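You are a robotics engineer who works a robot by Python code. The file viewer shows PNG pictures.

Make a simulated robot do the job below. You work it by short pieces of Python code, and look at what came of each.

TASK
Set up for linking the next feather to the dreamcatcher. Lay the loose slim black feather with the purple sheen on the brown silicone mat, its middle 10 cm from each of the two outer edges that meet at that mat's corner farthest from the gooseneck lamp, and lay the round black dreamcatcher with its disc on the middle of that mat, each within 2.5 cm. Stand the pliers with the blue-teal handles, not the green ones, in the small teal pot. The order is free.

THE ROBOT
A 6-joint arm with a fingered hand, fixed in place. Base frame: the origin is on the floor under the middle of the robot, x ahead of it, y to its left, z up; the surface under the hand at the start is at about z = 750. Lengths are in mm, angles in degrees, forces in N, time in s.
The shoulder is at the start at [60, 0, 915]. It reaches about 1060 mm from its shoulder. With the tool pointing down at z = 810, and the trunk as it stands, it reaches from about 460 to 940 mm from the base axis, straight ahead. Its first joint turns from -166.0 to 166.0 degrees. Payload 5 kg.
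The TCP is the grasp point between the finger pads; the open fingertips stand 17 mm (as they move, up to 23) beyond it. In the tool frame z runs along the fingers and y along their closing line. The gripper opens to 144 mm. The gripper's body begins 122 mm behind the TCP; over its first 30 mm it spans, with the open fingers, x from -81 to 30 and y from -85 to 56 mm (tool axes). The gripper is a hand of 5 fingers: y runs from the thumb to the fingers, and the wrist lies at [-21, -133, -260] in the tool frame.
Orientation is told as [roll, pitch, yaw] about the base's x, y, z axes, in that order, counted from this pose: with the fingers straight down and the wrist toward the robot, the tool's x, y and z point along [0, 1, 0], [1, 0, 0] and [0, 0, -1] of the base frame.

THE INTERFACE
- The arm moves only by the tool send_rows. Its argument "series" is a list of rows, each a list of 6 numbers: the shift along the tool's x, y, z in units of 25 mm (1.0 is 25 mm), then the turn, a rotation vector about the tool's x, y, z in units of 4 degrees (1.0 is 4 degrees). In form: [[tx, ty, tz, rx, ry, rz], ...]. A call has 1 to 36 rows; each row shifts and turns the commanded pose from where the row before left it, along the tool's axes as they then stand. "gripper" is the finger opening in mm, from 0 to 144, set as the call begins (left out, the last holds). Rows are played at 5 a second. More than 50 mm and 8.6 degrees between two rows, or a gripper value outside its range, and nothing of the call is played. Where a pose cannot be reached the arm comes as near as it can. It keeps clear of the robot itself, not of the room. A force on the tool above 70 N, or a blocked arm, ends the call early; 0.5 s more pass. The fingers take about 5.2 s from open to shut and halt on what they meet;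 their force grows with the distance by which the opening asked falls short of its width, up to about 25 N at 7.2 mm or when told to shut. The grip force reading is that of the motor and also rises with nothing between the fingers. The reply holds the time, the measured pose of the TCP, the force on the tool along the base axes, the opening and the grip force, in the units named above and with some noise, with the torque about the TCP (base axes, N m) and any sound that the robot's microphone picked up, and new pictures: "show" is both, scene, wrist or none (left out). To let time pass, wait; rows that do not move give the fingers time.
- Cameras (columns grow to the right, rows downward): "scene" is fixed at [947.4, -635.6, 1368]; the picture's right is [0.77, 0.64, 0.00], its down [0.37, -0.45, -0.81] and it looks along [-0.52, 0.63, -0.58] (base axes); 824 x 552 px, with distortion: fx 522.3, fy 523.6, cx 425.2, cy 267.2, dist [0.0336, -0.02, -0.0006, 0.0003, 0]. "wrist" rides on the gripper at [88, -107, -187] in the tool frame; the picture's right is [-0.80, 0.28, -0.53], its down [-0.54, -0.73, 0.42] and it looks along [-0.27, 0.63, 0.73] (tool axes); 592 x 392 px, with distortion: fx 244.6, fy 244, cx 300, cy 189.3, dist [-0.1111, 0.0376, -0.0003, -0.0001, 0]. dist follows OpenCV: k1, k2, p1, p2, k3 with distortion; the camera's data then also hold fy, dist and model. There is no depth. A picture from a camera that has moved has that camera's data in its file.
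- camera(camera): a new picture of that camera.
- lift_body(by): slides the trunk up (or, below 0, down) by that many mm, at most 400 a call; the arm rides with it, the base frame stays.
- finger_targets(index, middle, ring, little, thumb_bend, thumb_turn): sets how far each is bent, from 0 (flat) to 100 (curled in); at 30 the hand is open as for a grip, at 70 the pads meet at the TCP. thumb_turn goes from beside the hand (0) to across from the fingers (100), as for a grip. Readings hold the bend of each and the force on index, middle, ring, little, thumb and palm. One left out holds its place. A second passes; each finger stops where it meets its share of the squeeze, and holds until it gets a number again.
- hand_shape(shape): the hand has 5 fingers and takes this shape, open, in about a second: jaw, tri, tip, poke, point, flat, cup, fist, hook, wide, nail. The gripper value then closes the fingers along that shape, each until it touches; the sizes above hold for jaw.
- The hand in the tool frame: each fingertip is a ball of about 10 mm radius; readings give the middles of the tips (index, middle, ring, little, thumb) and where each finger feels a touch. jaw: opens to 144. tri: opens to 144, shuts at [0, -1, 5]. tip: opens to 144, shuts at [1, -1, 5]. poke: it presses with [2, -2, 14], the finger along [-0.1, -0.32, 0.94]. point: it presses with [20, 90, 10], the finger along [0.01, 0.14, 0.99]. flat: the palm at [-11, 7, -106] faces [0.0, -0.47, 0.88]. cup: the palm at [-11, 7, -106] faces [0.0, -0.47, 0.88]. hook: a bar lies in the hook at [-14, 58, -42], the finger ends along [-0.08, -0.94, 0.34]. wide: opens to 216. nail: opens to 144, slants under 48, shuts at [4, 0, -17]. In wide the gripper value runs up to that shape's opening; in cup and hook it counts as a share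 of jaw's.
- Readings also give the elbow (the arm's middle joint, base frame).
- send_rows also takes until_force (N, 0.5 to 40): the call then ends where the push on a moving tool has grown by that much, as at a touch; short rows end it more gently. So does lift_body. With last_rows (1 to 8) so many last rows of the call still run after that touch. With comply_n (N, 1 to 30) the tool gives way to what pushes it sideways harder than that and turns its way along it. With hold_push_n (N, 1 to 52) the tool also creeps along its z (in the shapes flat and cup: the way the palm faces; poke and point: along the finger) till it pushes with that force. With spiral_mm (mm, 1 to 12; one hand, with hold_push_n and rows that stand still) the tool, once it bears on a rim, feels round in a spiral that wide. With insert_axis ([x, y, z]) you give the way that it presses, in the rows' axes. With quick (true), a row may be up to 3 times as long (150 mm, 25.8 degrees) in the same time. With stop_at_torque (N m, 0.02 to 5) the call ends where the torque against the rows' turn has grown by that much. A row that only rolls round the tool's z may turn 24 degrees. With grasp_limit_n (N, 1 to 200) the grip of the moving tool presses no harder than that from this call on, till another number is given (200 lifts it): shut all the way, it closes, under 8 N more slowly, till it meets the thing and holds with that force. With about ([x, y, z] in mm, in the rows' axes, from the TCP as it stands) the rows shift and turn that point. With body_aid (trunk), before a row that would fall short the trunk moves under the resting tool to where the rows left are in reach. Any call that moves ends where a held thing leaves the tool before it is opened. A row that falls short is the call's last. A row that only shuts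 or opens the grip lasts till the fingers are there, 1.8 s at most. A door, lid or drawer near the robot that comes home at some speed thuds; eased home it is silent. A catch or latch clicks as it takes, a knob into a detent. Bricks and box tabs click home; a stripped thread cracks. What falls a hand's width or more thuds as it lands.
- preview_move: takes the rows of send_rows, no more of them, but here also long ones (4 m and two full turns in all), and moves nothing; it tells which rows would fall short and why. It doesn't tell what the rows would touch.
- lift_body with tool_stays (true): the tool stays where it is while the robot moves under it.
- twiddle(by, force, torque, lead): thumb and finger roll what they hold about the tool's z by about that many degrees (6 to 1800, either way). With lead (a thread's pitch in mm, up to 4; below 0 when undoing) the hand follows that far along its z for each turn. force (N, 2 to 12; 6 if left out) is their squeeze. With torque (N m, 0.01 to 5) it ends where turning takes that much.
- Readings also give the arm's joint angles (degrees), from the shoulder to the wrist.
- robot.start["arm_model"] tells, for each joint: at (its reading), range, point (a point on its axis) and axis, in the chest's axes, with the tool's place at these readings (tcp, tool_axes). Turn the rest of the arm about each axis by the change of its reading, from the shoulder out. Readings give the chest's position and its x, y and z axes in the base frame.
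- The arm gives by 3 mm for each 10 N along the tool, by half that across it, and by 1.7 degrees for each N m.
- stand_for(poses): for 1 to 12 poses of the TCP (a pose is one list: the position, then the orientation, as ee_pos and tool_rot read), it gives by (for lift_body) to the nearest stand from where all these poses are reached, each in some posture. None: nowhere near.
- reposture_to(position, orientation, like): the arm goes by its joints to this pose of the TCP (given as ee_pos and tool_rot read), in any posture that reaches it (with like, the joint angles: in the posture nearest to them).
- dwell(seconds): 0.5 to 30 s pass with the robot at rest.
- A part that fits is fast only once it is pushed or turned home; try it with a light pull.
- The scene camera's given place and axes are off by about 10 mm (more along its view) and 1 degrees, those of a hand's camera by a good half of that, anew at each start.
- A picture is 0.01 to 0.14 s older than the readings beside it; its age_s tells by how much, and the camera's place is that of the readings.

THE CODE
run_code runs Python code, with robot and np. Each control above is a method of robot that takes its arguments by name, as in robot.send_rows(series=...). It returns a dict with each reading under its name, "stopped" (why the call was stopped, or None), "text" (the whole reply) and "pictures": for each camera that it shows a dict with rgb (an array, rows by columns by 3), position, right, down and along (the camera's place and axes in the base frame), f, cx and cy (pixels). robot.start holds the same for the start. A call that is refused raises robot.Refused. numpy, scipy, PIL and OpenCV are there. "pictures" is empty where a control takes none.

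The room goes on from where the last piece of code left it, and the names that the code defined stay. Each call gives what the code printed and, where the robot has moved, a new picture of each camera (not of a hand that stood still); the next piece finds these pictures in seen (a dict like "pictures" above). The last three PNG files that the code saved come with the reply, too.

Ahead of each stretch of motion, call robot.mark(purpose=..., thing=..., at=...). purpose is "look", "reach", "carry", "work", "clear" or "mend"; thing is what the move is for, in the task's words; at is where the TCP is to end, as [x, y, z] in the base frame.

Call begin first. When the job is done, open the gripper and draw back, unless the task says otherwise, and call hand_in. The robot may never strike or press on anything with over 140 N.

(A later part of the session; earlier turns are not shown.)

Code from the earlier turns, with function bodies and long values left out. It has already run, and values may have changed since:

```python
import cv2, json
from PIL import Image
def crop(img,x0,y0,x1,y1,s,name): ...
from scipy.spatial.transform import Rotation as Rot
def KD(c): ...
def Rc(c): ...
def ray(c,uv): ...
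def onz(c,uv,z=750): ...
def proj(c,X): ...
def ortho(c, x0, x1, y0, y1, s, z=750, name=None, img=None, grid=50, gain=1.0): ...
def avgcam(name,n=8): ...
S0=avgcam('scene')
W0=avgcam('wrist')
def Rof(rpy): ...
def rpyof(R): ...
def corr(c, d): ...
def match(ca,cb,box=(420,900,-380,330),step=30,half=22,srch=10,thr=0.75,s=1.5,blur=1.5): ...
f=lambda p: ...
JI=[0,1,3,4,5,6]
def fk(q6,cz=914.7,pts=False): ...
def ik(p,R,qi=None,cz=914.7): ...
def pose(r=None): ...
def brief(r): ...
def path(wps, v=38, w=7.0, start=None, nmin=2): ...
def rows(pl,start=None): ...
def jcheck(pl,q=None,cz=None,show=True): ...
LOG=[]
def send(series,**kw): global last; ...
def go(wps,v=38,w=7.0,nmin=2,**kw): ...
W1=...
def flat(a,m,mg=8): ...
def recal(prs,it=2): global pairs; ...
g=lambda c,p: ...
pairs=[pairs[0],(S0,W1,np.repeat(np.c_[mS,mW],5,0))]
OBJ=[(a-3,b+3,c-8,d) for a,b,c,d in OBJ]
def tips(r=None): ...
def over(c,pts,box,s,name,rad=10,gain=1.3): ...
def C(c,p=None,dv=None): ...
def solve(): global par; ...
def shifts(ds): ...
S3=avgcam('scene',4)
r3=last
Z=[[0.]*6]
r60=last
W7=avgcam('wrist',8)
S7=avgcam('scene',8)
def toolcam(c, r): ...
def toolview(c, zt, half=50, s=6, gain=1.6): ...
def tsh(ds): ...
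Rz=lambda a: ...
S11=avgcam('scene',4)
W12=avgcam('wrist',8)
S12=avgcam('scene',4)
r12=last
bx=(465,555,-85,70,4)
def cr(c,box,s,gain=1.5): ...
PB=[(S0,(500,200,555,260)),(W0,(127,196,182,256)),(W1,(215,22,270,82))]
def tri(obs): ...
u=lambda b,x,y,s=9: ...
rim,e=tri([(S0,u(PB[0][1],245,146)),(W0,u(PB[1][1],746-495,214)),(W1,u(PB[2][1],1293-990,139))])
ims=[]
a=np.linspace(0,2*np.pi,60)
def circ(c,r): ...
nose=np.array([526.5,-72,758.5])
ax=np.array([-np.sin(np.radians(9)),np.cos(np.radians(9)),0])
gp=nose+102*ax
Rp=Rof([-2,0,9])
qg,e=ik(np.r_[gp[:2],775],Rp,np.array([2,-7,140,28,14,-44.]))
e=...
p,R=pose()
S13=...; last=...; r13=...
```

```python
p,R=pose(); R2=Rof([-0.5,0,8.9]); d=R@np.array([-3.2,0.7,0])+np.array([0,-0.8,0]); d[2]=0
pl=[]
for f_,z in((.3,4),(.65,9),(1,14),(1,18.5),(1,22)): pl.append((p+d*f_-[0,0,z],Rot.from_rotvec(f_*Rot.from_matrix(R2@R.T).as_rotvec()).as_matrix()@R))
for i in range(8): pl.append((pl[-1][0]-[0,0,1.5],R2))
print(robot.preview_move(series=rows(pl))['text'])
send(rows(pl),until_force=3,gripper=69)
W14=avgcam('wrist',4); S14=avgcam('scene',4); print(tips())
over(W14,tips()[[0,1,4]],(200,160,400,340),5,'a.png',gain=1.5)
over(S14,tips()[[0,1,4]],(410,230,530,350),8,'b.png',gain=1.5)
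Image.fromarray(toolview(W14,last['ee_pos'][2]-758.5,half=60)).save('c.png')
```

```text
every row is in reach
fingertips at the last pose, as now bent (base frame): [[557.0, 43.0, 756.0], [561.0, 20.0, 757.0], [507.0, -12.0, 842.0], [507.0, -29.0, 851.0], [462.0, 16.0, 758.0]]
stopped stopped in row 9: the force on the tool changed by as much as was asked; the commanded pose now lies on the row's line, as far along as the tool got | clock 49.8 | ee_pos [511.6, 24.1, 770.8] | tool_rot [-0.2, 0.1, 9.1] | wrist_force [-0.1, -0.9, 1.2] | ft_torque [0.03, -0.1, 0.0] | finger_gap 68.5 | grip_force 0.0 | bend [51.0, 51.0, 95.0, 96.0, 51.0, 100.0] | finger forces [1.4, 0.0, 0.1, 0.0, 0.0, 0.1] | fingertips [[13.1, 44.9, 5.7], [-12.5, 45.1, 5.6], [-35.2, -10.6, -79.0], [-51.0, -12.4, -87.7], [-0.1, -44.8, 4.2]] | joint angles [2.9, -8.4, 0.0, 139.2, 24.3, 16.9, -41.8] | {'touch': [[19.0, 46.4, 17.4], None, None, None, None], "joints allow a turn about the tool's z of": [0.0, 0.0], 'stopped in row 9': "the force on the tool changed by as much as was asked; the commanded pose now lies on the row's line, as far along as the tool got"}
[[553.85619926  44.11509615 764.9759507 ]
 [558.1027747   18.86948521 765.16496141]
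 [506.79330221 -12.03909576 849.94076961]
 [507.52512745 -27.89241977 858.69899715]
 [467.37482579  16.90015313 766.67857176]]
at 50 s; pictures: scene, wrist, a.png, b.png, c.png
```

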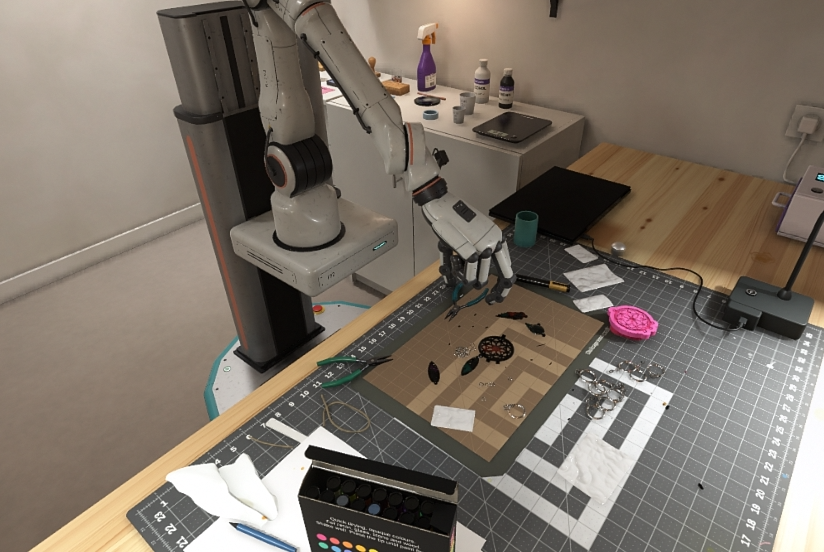

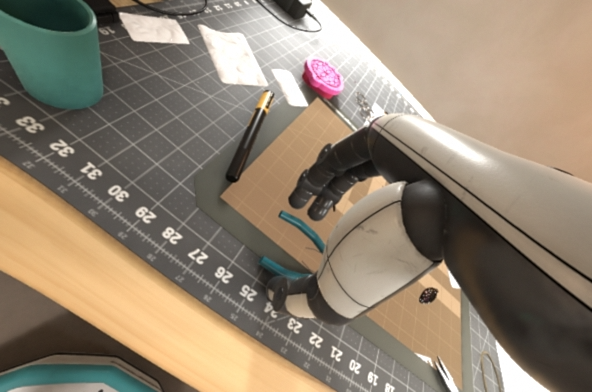

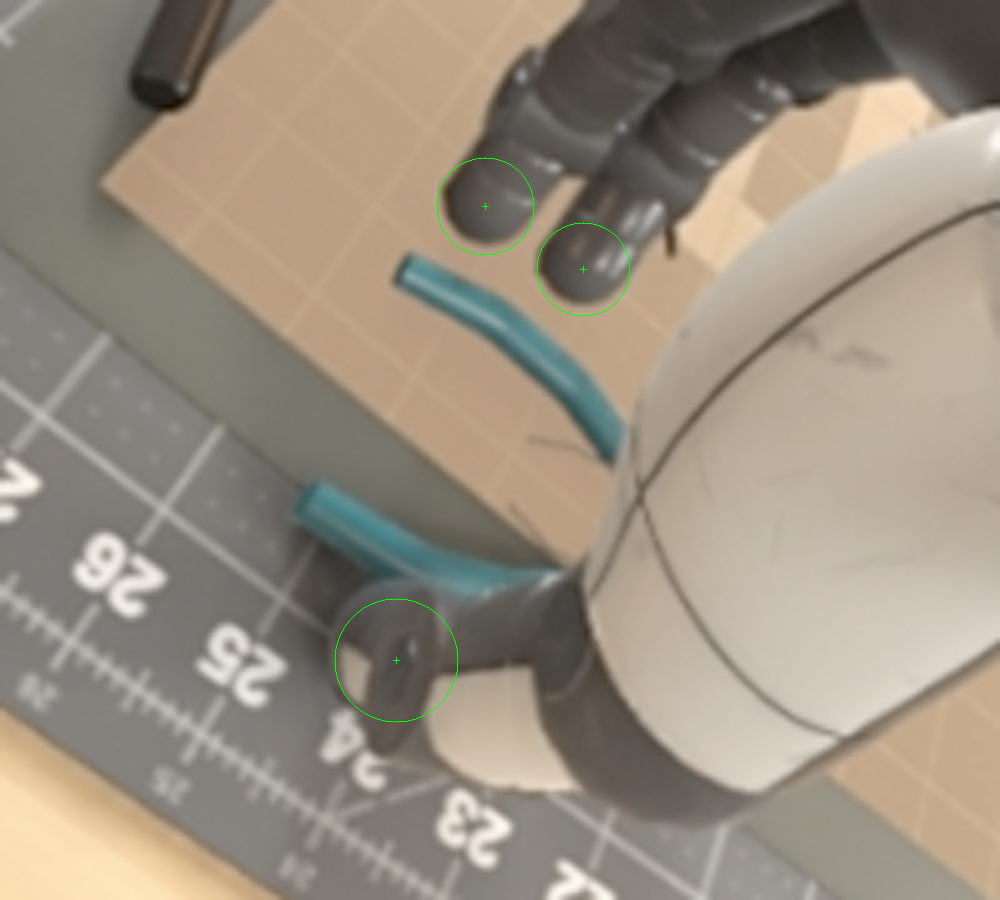

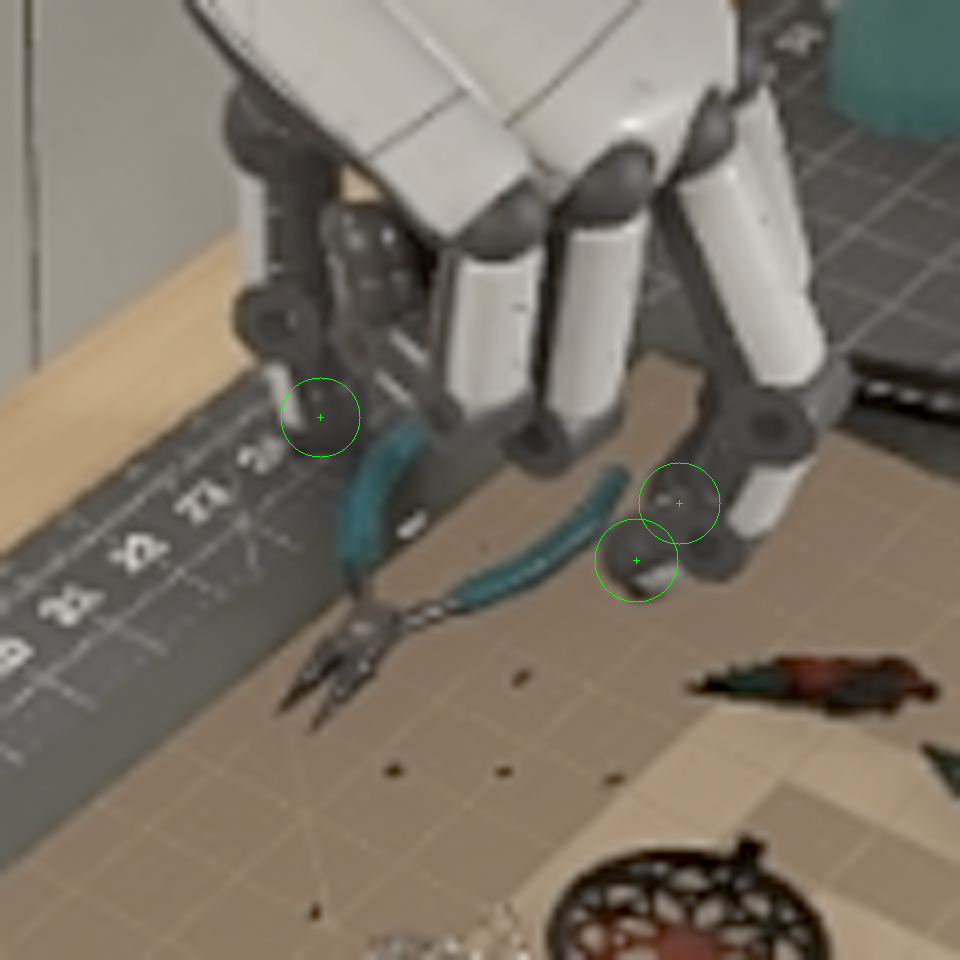

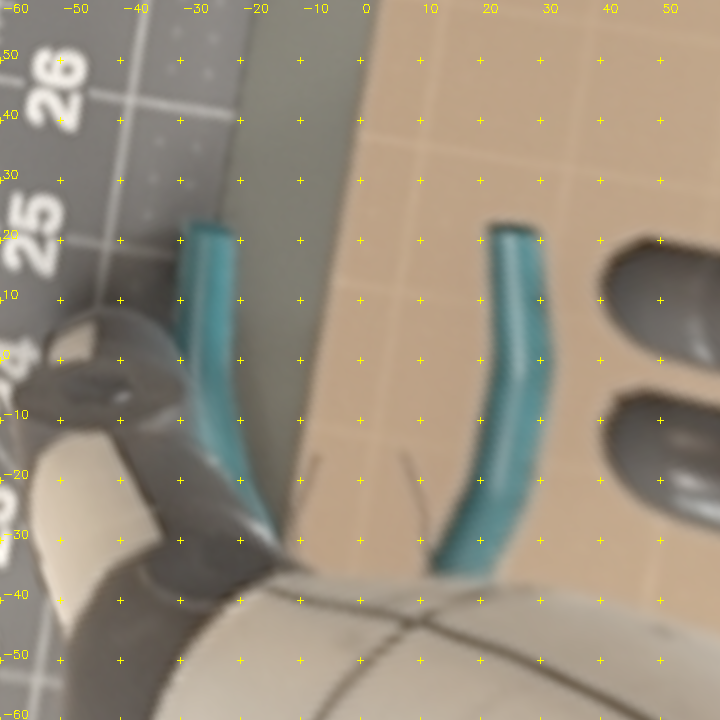

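```python
rw=tsh([[0,0,0.9],[0,0,0.5]]); rw[0][3]=-0.15; rw[1][3]=-0.08
send(rw,hold_push_n=4)
send(Z*4,gripper=0,grasp_limit_n=12,hold_push_n=4)
W15=avgcam('wrist',4); S15=avgcam('scene',4); print(tips()); r15=last
over(W15,tips()[[0,1,4]],(200,160,400,340),5,'a.png',gain=1.5)
over(S15,tips()[[0,1,4]],(410,230,530,350),8,'b.png',gain=1.5)
Image.fromarray(toolview(W15,last['ee_pos'][2]-758.5,half=60)).save('c.png')
```

```text
stopped None | clock 50.7 | ee_pos [509.8, 24.1, 770.1] | tool_rot [-0.5, -0.5, 9.2] | wrist_force [-0.3, 1.3, 5.0] | ft_torque [0.05, 0.06, 0.07] | finger_gap 68.8 | grip_force 0.0 | bend [51.0, 51.0, 95.0, 96.0, 51.0, 100.0] | finger forces [2.4, 0.0, 0.1, 0.0, 2.8, 0.0] | fingertips [[11.7, 44.7, 6.0], [-12.5, 45.1, 5.6], [-35.2, -10.6, -79.0], [-51.0, -12.4, -87.7], [-0.1, -44.8, 4.2]] | joint angles [3.0, -8.6, 0.0, 139.7, 26.9, 16.0, -44.1] | {'touch': [[17.8, 45.8, 17.5], None, None, None, [5.3, -50.0, 16.8]], "joints allow a turn about the tool's z of": [0.0, 0.0]}
stopped None | clock 53.2 | ee_pos [509.4, 24.0, 770.0] | tool_rot [-0.4, -0.8, 9.0] | wrist_force [0.3, 0.8, 3.8] | ft_torque [0.03, 0.04, -0.02] | finger_gap 41.0 | grip_force 5.1 | bend [61.0, 61.0, 98.0, 99.0, 57.0, 100.0] | finger forces [1.7, 1.0, 0.0, 0.0, 4.4, 0.1] | fingertips [[11.7, 26.5, 5.0], [-12.4, 26.7, 4.9], [-34.8, -9.2, -85.7], [-51.4, -10.0, -93.7], [0.0, -33.0, 4.8]] | joint angles [2.9, -8.8, 0.0, 140.1, 27.6, 15.5, -44.3] | {'mean force': [-0.52, 0.71, 4.22], 'touch': [[13.1, 22.3, 12.8], [-11.8, 21.3, 11.2], None, None, [2.9, -31.4, 13.1]], "joints allow a turn about the tool's z of": [0.0, 0.0]}
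[[533.81648776  39.67740363 765.28893421]
 [537.78017651  15.90608217 765.55994643]
 [504.47919717 -11.40655454 855.80403018]
 [506.16521776 -27.88948037 863.90776332]
 [476.88089574  18.81555211 764.73983289]]
at 54 s; pictures: scene, wrist, a.png, b.png, c.png
```

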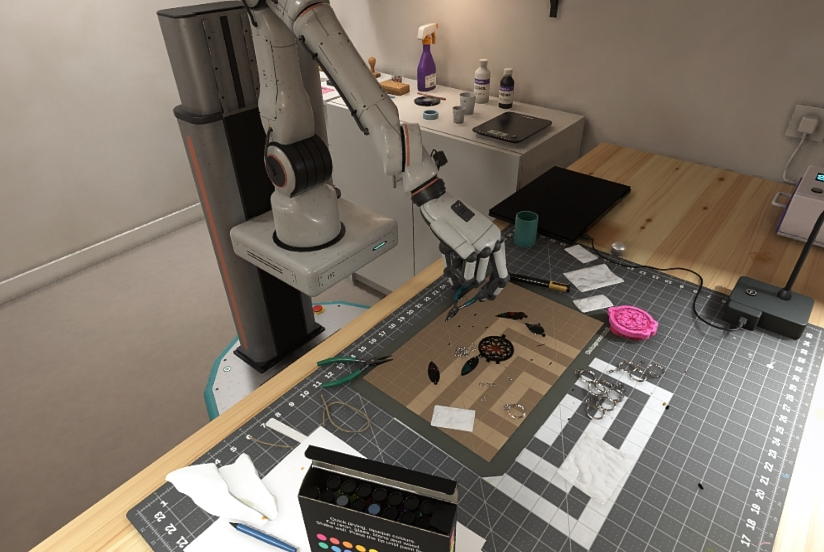

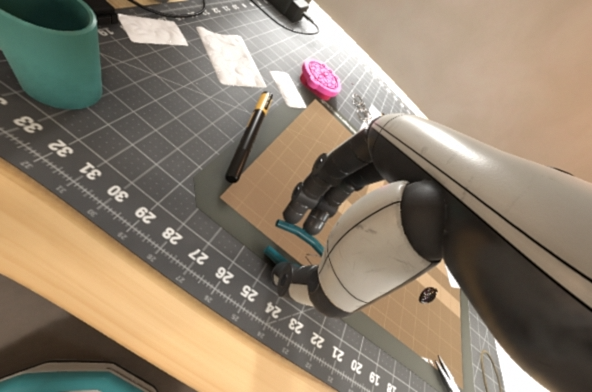

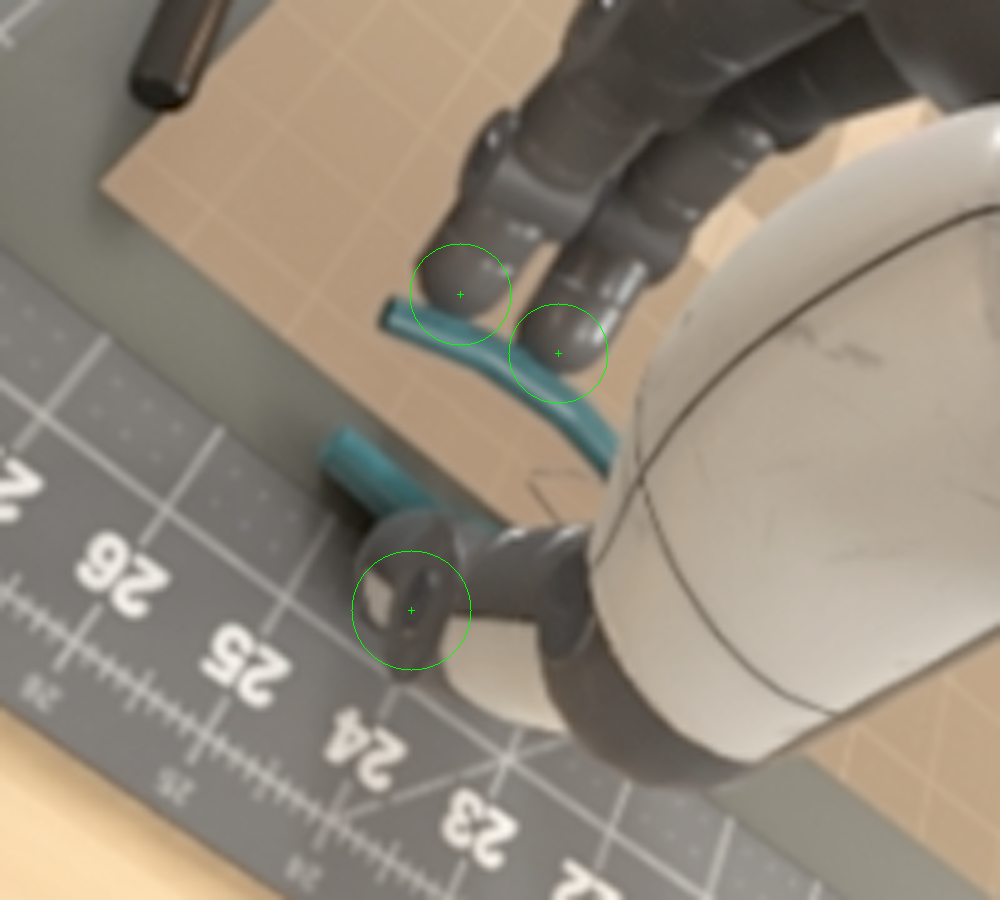

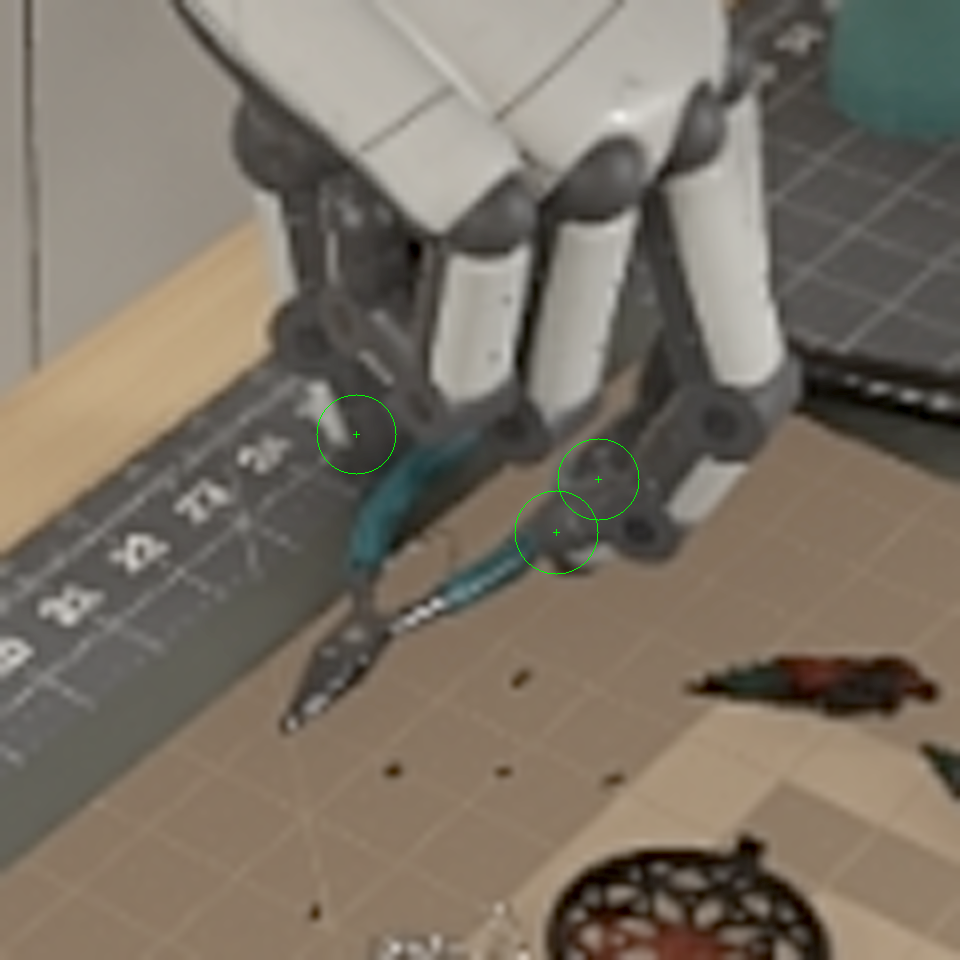

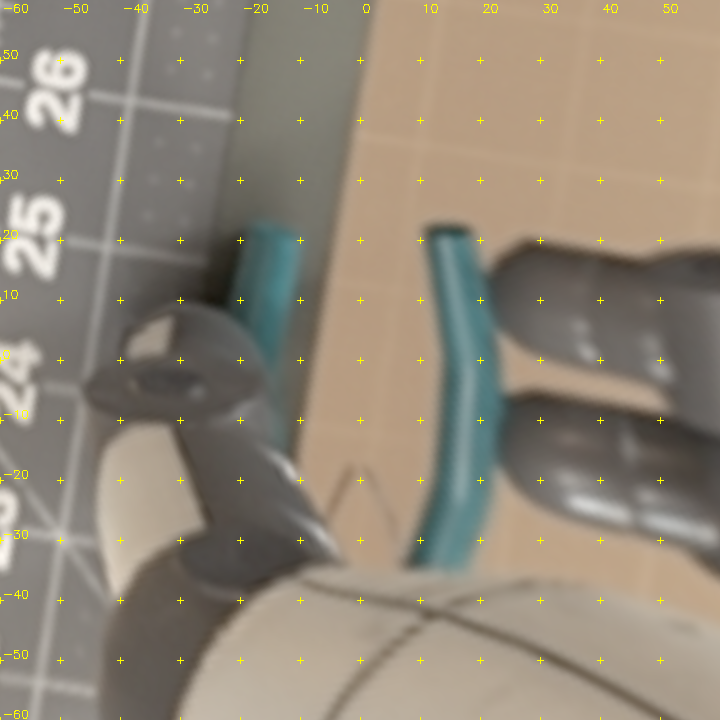

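```python
last=robot.dwell(seconds=0.5); brief(last); print(last['text'])
W15=avgcam('wrist',4); S15=avgcam('scene',4); print(tips()); r15=last
over(S15,tips()[[0,1,4]],(410,230,530,350),8,'b.png',gain=1.5)
Image.fromarray(toolview(W15,last['ee_pos'][2]-758.5,half=60)).save('c.png')
```

```text
stopped None | clock 58.4 | ee_pos [509.7, 24.2, 770.2] | tool_rot [-0.3, -1.0, 8.9] | wrist_force [1.2, 0.3, 4.4] | ft_torque [0.03, -0.07, -0.07] | finger_gap 38.5 | grip_force 4.8 | bend [61.0, 61.0, 98.0, 99.0, 58.0, 100.0] | finger forces [3.4, 2.1, 0.0, 0.0, 3.3, 0.1] | fingertips [[11.4, 26.5, 6.0], [-12.4, 26.7, 4.9], [-34.8, -9.2, -85.7], [-51.4, -10.0, -93.7], [0.0, -33.0, 4.8]] | joint angles [2.9, -8.9, 0.0, 140.2, 27.9, 15.3, -44.5] | {'mean force': [0.22, -0.06, 4.21], 'touch': [[14.2, 22.1, 12.8], [-12.0, 20.2, 11.4], None, None, [-0.5, -26.3, 10.4]]}
clock: 58.4
ee_pos: [509.7, 24.2, 770.2]
tool_rot: [-0.3, -1.0, 8.9]
wrist_force: [1.2, 0.3, 4.4]
mean force: [0.22, -0.06, 4.21]
ft_torque: [0.03, -0.07, -0.07]
finger_gap: 38.5
grip_force: 4.8
shape: tri
bend: [61.0, 61.0, 98.0, 99.0, 58.0, 100.0]
finger forces: [3.4, 2.1, 0.0, 0.0, 3.3, 0.1]
fingertips: [[11.4, 26.5, 6.0], [-12.4, 26.7, 4.9], [-34.8, -9.2, -85.7], [-51.4, -10.0, -93.7], [0.0, -33.0, 4.8]]
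touch: [[14.2, 22.1, 12.8], [-12.0, 20.2, 11.4], -, -, [-0.5, -26.3, 10.4]]
joint angles: [2.9, -8.9, 0.0, 140.2, 27.9, 15.3, -44.5]
elbow: [44.0, 0.0, 1268.2]
trunk travel left (down, up): [-324.0, 266.0]
chest position: [0.6, -0.6, 914.4]
chest axes: [[1.0, 0.0, -0.0003], [0.0, 1.0, -0.0004], [0.0003, 0.0004, 1.0]]
[[534.22261652  39.54711272 764.60380394]
 [538.08022914  16.0673113  765.83170877]
 [504.44579461 -11.39221608 855.90739455]
 [506.07778886 -27.89632605 863.9790083 ]
 [477.18894005  19.08346496 764.82486744]]
at 59 s; pictures: scene, wrist, b.png, c.png
```

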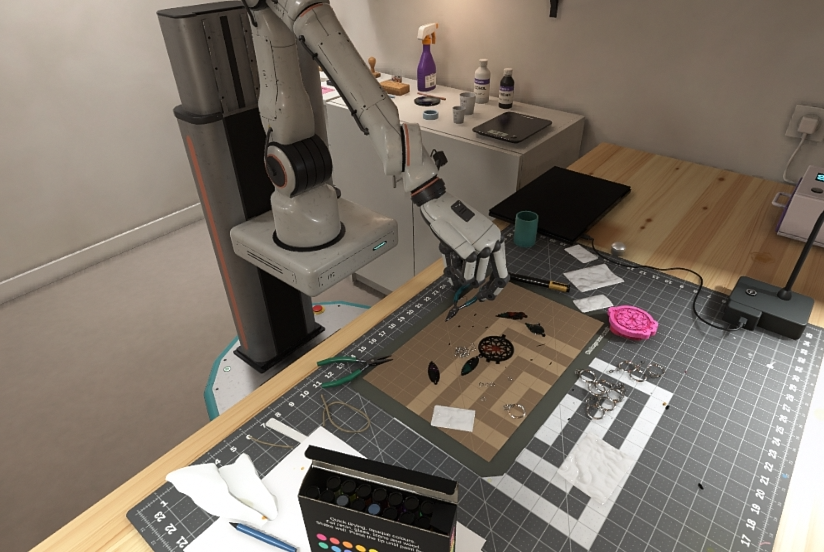

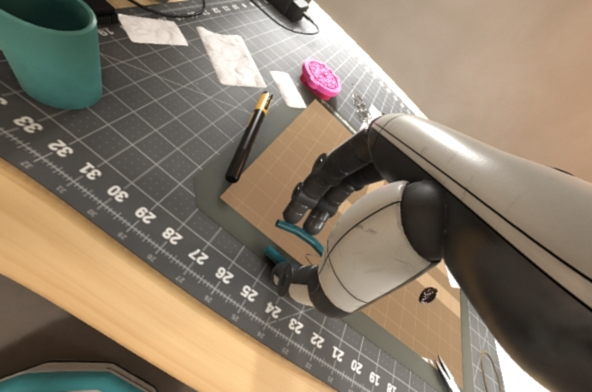

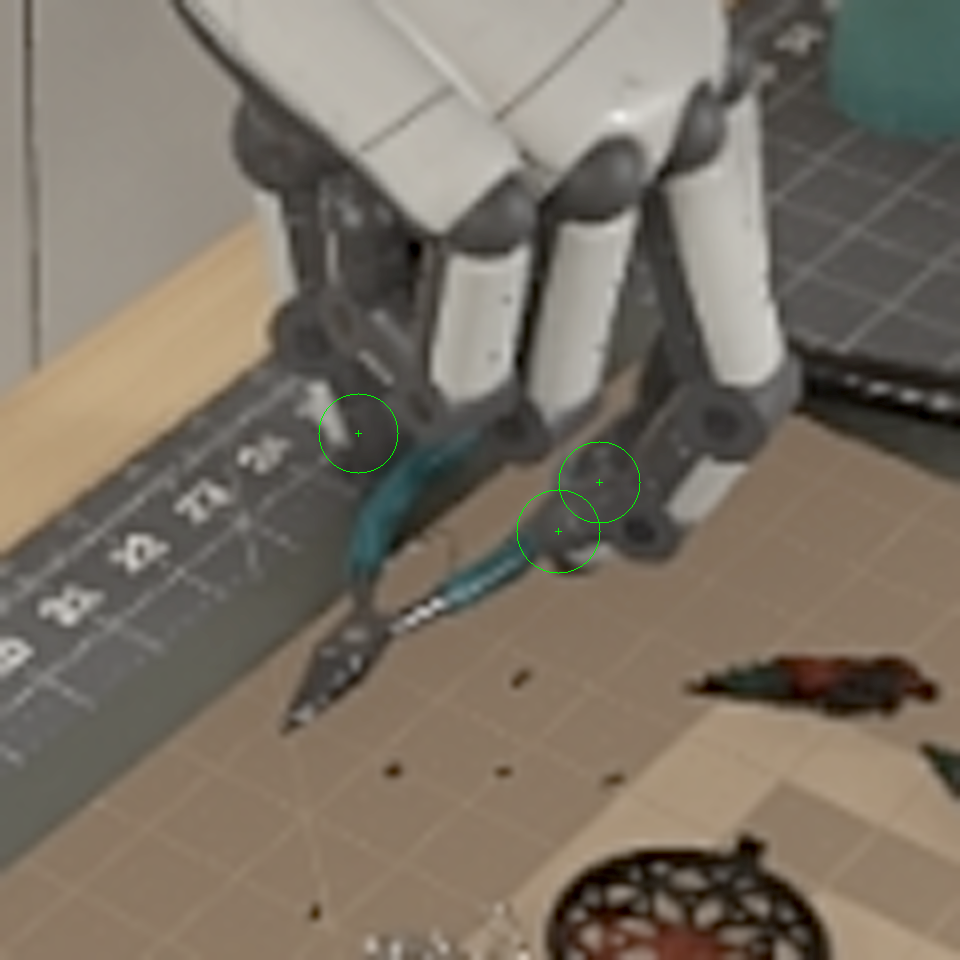

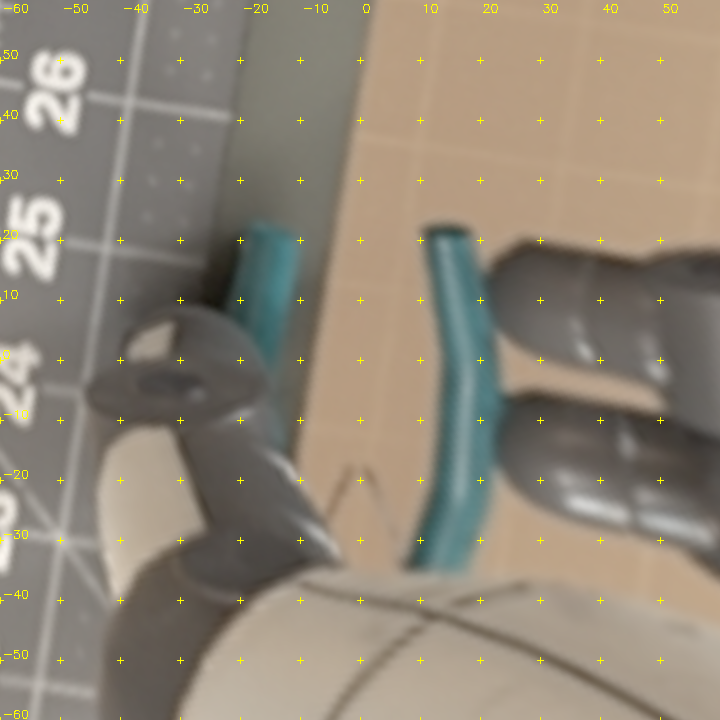

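```python
def tritool(obs):
    A=np.zeros((3,3));b=np.zeros(3);L=[]
    for c,r,uv in obs:
        p,R=pose(r); c=C(c); d=R.T@ray(c,[uv])[0]; o=R.T@(c['position']-p); M=np.eye(3)-np.outer(d,d); A+=M; b+=M@o; L.append((M,o))
    X=np.linalg.solve(A,b); return X.round(1),[round(np.linalg.norm(M@(X-o)),1) for M,o in L]
r14=[r for r in LOG if abs(r['clock']-49.8)<.06][0]
print('ring',tritool([(S14,r14,u((410,230),533,440,8)),(S12,r12,u((420,300),770,405,8)),(S7,r60,u((370,280),465,335,8)),(S13,r13,u((410,230),543,328,8))]))
print('little',tritool([(S14,r14,u((410,230),440,412,8)),(S12,r12,u((420,300),620,342,8)),(S7,r60,u((370,280),355,322,8))]))
KN=np.array([[-35,15,-45.],[-55,0,-55],[-13,22,-38]])
Image.fromarray(np.hstack([cr(S3,(490,290,590,380),7),cr(S12,(440,290,540,380),7)])).save('a.png')
Image.fromarray(np.hstack([cr(S11,(440,290,540,380),7),cr(S14,(430,230,530,320),7)])).save('b.png')
```

```text
ring (array([-37.5,  27.3, -36. ]), [np.float64(2.4), np.float64(4.4), np.float64(0.2), np.float64(2.2)])
little (array([-28.6,  -0.8, -30.6]), [np.float64(1.1), np.float64(6.7), np.float64(7.4)])
at 59 s; pictures: a.png, b.png
```

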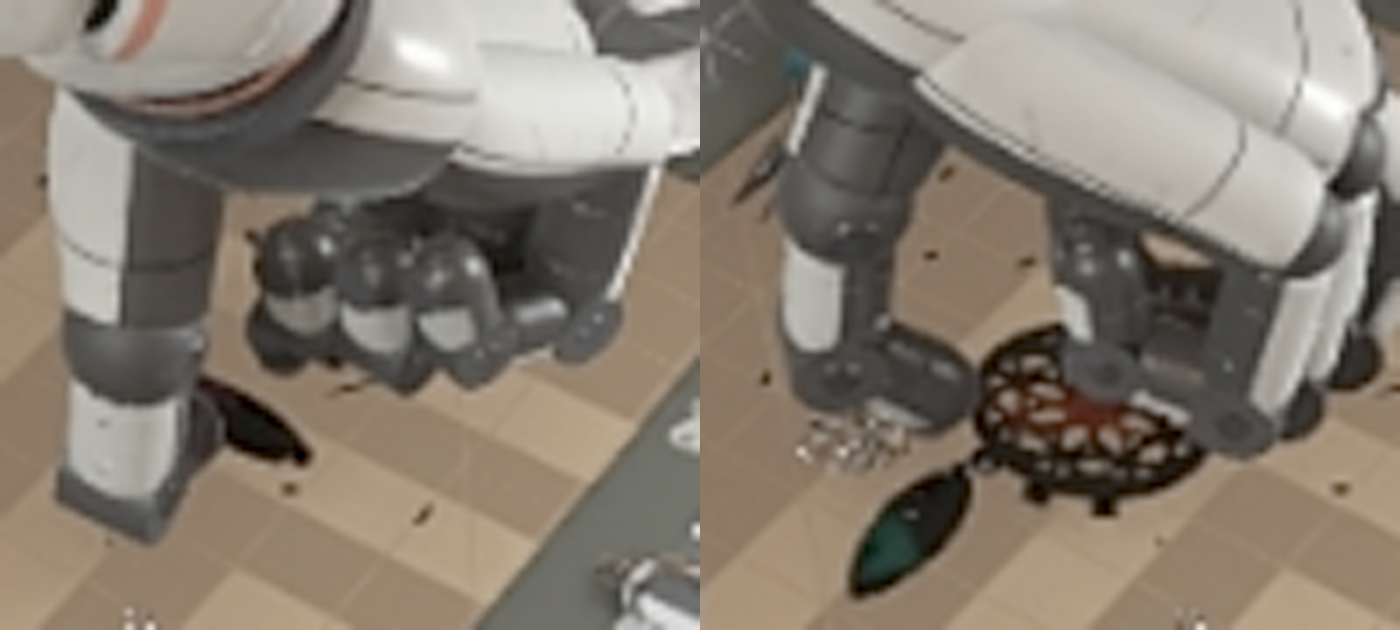

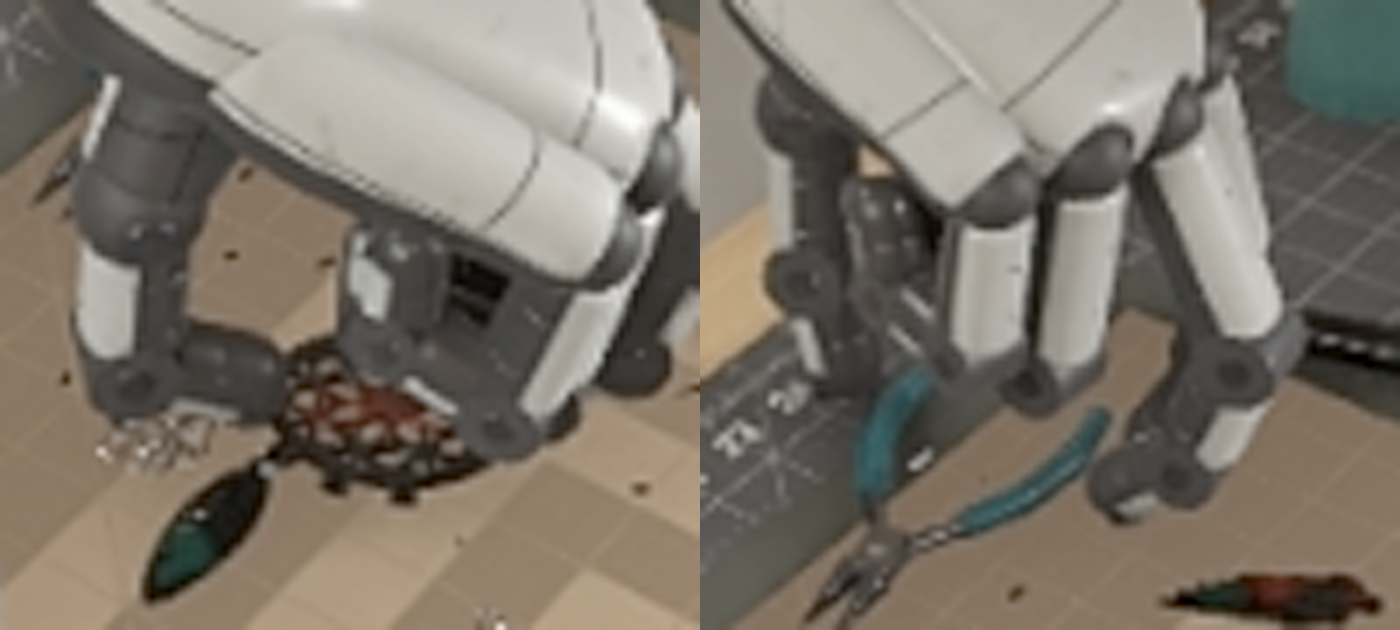

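```python
print('little PIP',tritool([(S14,r14,u((410,230),440,412,8)),(S12,r12,u((420,300),770,405,8)),(S7,r60,u((370,280),355,322,8)),(S3,r3,u((490,290),590,330,7))]))
print('little DIP',tritool([(S12,r12,u((420,300),620,342,8)),(S3,r3,u((490,290),482,358,7)),(S14,r14,u((430,230),872-700,302,7))]))
def onx(c,r,uv,x):
    p,R=pose(r); c=C(c); d=R.T@ray(c,[uv])[0]; o=R.T@(c['position']-p); return (o+d*(x-o[0])/d[0]).round(1)
for x in(-46,-50): print('ring PIP',onx(S14,r14,u((410,230),533,440,8),x),onx(S7,r60,u((370,280),465,335,8),x))
print('middle PIP',onx(S7,r60,u((370,280),560,325,8),-23))
for ro in(72,78,84):
  for yw in(10,20,30):
    q,e=ik(np.array([495,262,850.]),Rof([ro,0,yw]),np.array([5,19,130,70,88,-93.])); print(ro,yw,q.round(0),round(e,1),fk(q,pts=True)[2][4:].round(0).tolist(),robot.stand_for(poses=[[495,262,850,ro,0,yw],[495,270,925,ro,0,yw]])['text'])
```

```text
little PIP (array([-73.3,  20.5, -64.5]), [np.float64(1.8), np.float64(1.8), np.float64(1.9), np.float64(1.5)])
little DIP (array([-61.2,  -6.9, -68.1]), [np.float64(1.8), np.float64(1.5), np.float64(1.2)])
ring PIP [-46.   31.4 -45.7] [-46.   31.8 -44.3]
ring PIP [-50.   33.1 -48.9] [-50.   34.  -48.2]
middle PIP [-23.   41.4 -33.9]
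72 10 [  2.  13. 139.  85.  77. -94.] 0.0 [[408.0, -11.0, 910.0], [440.0, 48.0, 893.0]] by: 0.0
72 20 [  3.  18. 130.  71.  83. -92.] 0.0 [[457.0, -22.0, 910.0], [478.0, 42.0, 893.0]] by: 0.0
72 30 [  3.  24. 121.  59.  90. -91.] 0.0 [[507.0, -25.0, 910.0], [516.0, 42.0, 893.0]] by: 0.0
78 10 [  3.  17. 138.  85.  84. -98.] 0.0 [[409.0, -16.0, 883.0], [441.0, 45.0, 872.0]] by: 0.0
78 20 [  4.  22. 129.  71.  90. -95.] 0.0 [[458.0, -27.0, 883.0], [479.0, 39.0, 872.0]] by: 0.0
78 30 [  4.  28. 120.  59.  96. -94.] 0.0 [[509.0, -29.0, 883.0], [518.0, 39.0, 872.0]] by: 0.0
84 10 [   3.   22.  137.   84.   92. -102.] 0.0 [[409.0, -18.0, 856.0], [441.0, 44.0, 850.0]] by: 0.0
84 20 [  4.  27. 129.  71.  96. -99.] 0.0 [[459.0, -29.0, 856.0], [480.0, 38.0, 850.0]] by: 0.0
84 30 [  4.  31. 120.  59. 102. -96.] 0.0 [[510.0, -31.0, 856.0], [519.0, 38.0, 850.0]] by: 0.0
at 59 s; pictures: scene, wrist
```

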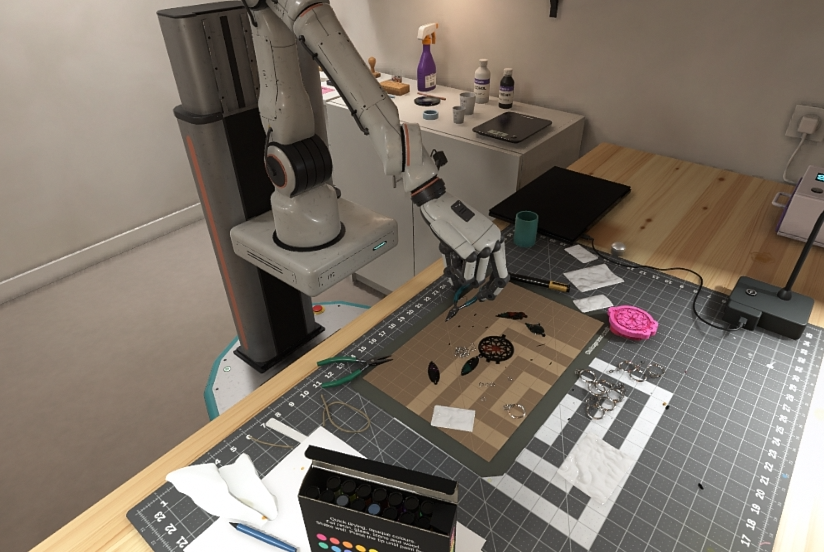

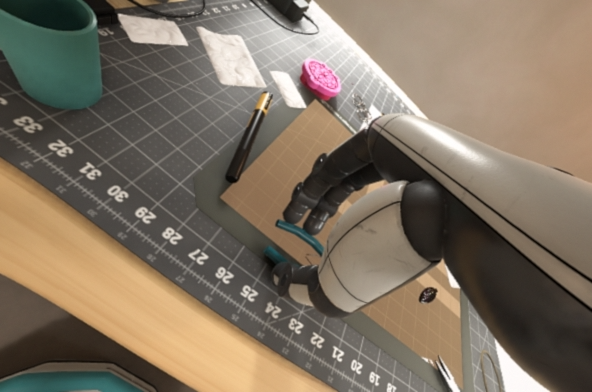

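```python
p,R=pose()
robot.mark(purpose='mend',thing='pliers with the blue-teal handles',at=[512,16,749])
send(shifts([[0,0,1],[0,0,0.5],[0,0,1.5],[0,0,6],[0.5,-3,9],[0.5,-4,7]]),gripper=70)
last=robot.hand_shape(shape='nail'); brief(last)
W16=avgcam('wrist',6); S16=avgcam('scene',6); r16=last
bx=(465,555,-85,70,4)
Image.fromarray(np.hstack([ortho(C(c),*bx,758,gain=1.4,grid=10) for c in(W16,S16,S0)])).save('a.png')
Image.fromarray(toolview(W16,last['ee_pos'][2]-758,half=60)).save('c.png')
```

```text
stopped None | clock 60.5 | ee_pos [512.7, 18.3, 797.0] | tool_rot [-0.3, -0.9, 9.0] | wrist_force [0.9, -0.1, 0.1] | ft_torque [0.01, 0.02, -0.03] | finger_gap 71.0 | grip_force 0.1 | bend [51.0, 51.0, 95.0, 96.0, 50.0, 100.0] | finger forces [0.0, 0.1, 0.1, 0.1, 0.1, 0.0] | fingertips [[12.3, 45.2, 5.3], [-12.1, 44.7, 5.4], [-35.1, -9.7, -78.8], [-52.3, -11.7, -88.0], [-0.4, -46.8, 3.7]] | joint angles [4.1, -11.4, 0.0, 138.2, 20.9, 20.4, -40.7] | {"joints allow a turn about the tool's z of": [0.0, 0.0], 'heard': 'thud'}
stopped None | clock 61.4 | ee_pos [512.8, 18.3, 796.8] | tool_rot [-0.4, -0.9, 9.0] | wrist_force [-0.5, -0.2, 0.8] | ft_torque [-0.04, -0.02, -0.04] | finger_gap 134.8 | grip_force 0.1 | bend [31.0, 91.0, 95.0, 96.0, 33.0, 97.0] | finger forces [0.1, 0.0, 0.0, 0.1, 0.0, 0.1] | fingertips [[0.2, 79.7, 5.1], [-12.0, -4.1, -63.7], [-35.1, -9.7, -78.8], [-52.3, -11.7, -88.0], [-0.7, -81.0, 3.4]] | joint angles [4.0, -11.3, 0.0, 138.2, 20.8, 20.3, -40.5] | {}
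at 63 s; pictures: scene, wrist, a.png, c.png
```

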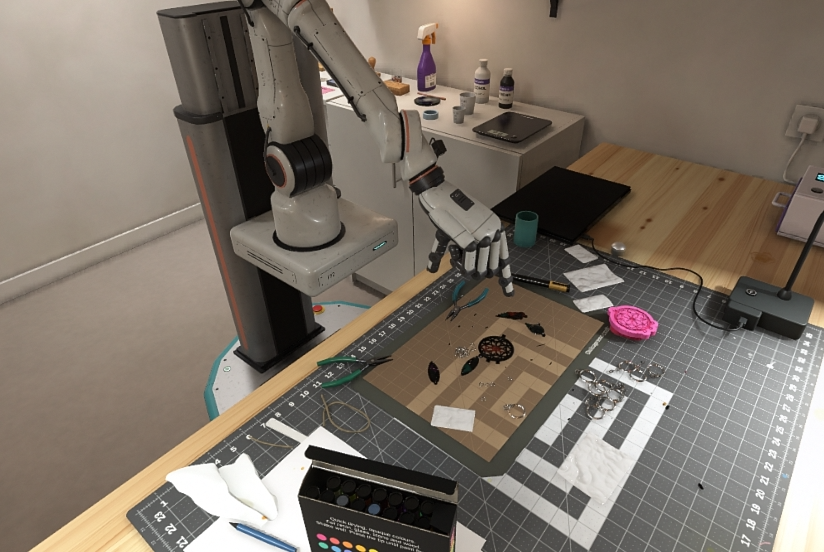

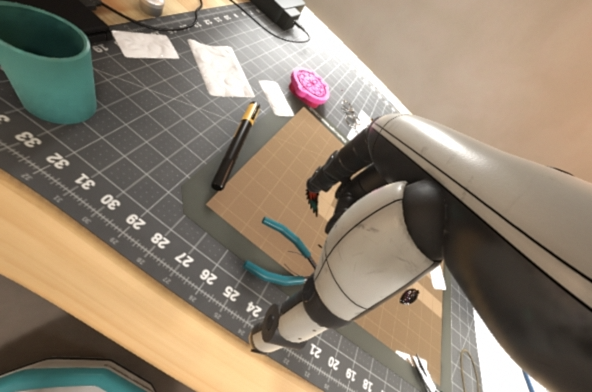

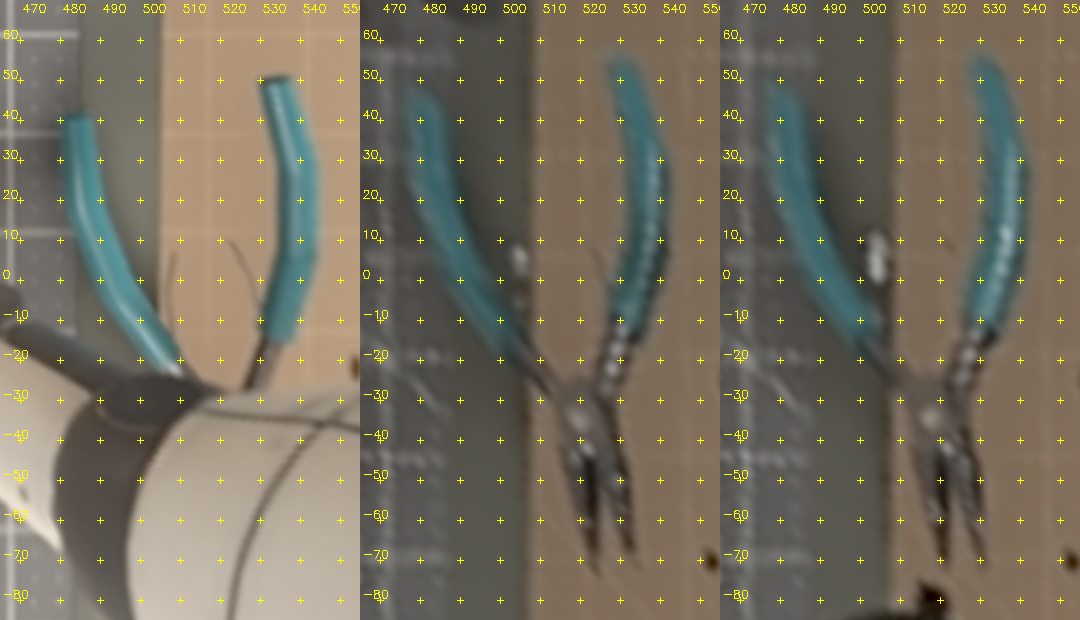

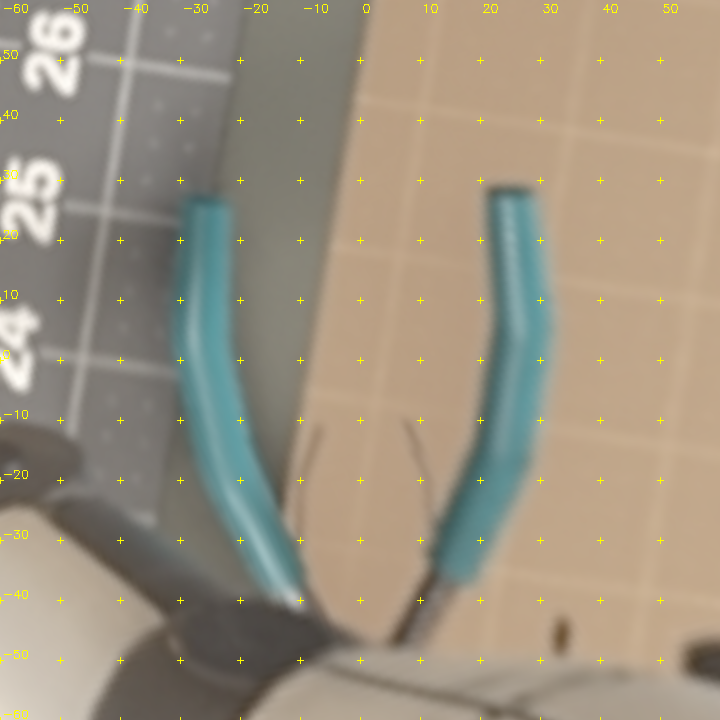

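```python
rw=tsh([[-0.7,-0.1,2.6]]*8+[[0,0,2.6]]*6+[[0,0,1.5]]*7)
for i in range(4): rw[i][5]=-0.06
send(rw,until_force=3,gripper=56,grasp_limit_n=14)
W17=avgcam('wrist',4); print(tips())
over(W17,tips()[[0,4]],(200,160,400,340),5,'a.png',gain=1.5)
Image.fromarray(toolview(W17,last['ee_pos'][2]-758,half=60)).save('c.png')
```

```text
stopped stopped in row 18: the force on the tool changed by as much as was asked; the commanded pose now lies on the row's line, as far along as the tool got | clock 68.9 | ee_pos [513.0, 12.3, 757.0] | tool_rot [-0.6, -0.8, 10.2] | wrist_force [-0.6, 0.7, 1.7] | ft_torque [0.0, 0.1, 0.04] | finger_gap 56.0 | grip_force 0.1 | bend [60.0, 93.0, 95.0, 96.0, 48.0, 100.0] | finger forces [0.2, 0.0, 0.0, 0.0, 2.0, 0.0] | fingertips [[-0.2, 38.1, -8.8], [-12.3, -5.6, -67.5], [-35.1, -9.7, -78.8], [-52.3, -11.7, -88.0], [1.1, -40.1, -9.9]] | joint angles [5.3, -6.5, 0.0, 140.2, 39.7, 15.1, -59.2] | {'touch': [None, None, None, None, [-2.3, -34.0, 1.0]], "joints allow a turn about the tool's z of": [0.0, 0.0], 'stopped in row 18': "the force on the tool changed by as much as was asked; the commanded pose now lies on the row's line, as far along as the tool got"}
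[[550.39234637  18.91837602 766.33271297]
 [508.61262171  -0.26804826 824.54032184]
 [508.43561761 -23.34452132 836.0200893 ]
 [509.36715831 -40.55426572 845.3708609 ]
 [473.18858684   6.3597343  766.32709095]]
at 69 s; pictures: scene, wrist, a.png, c.png
```

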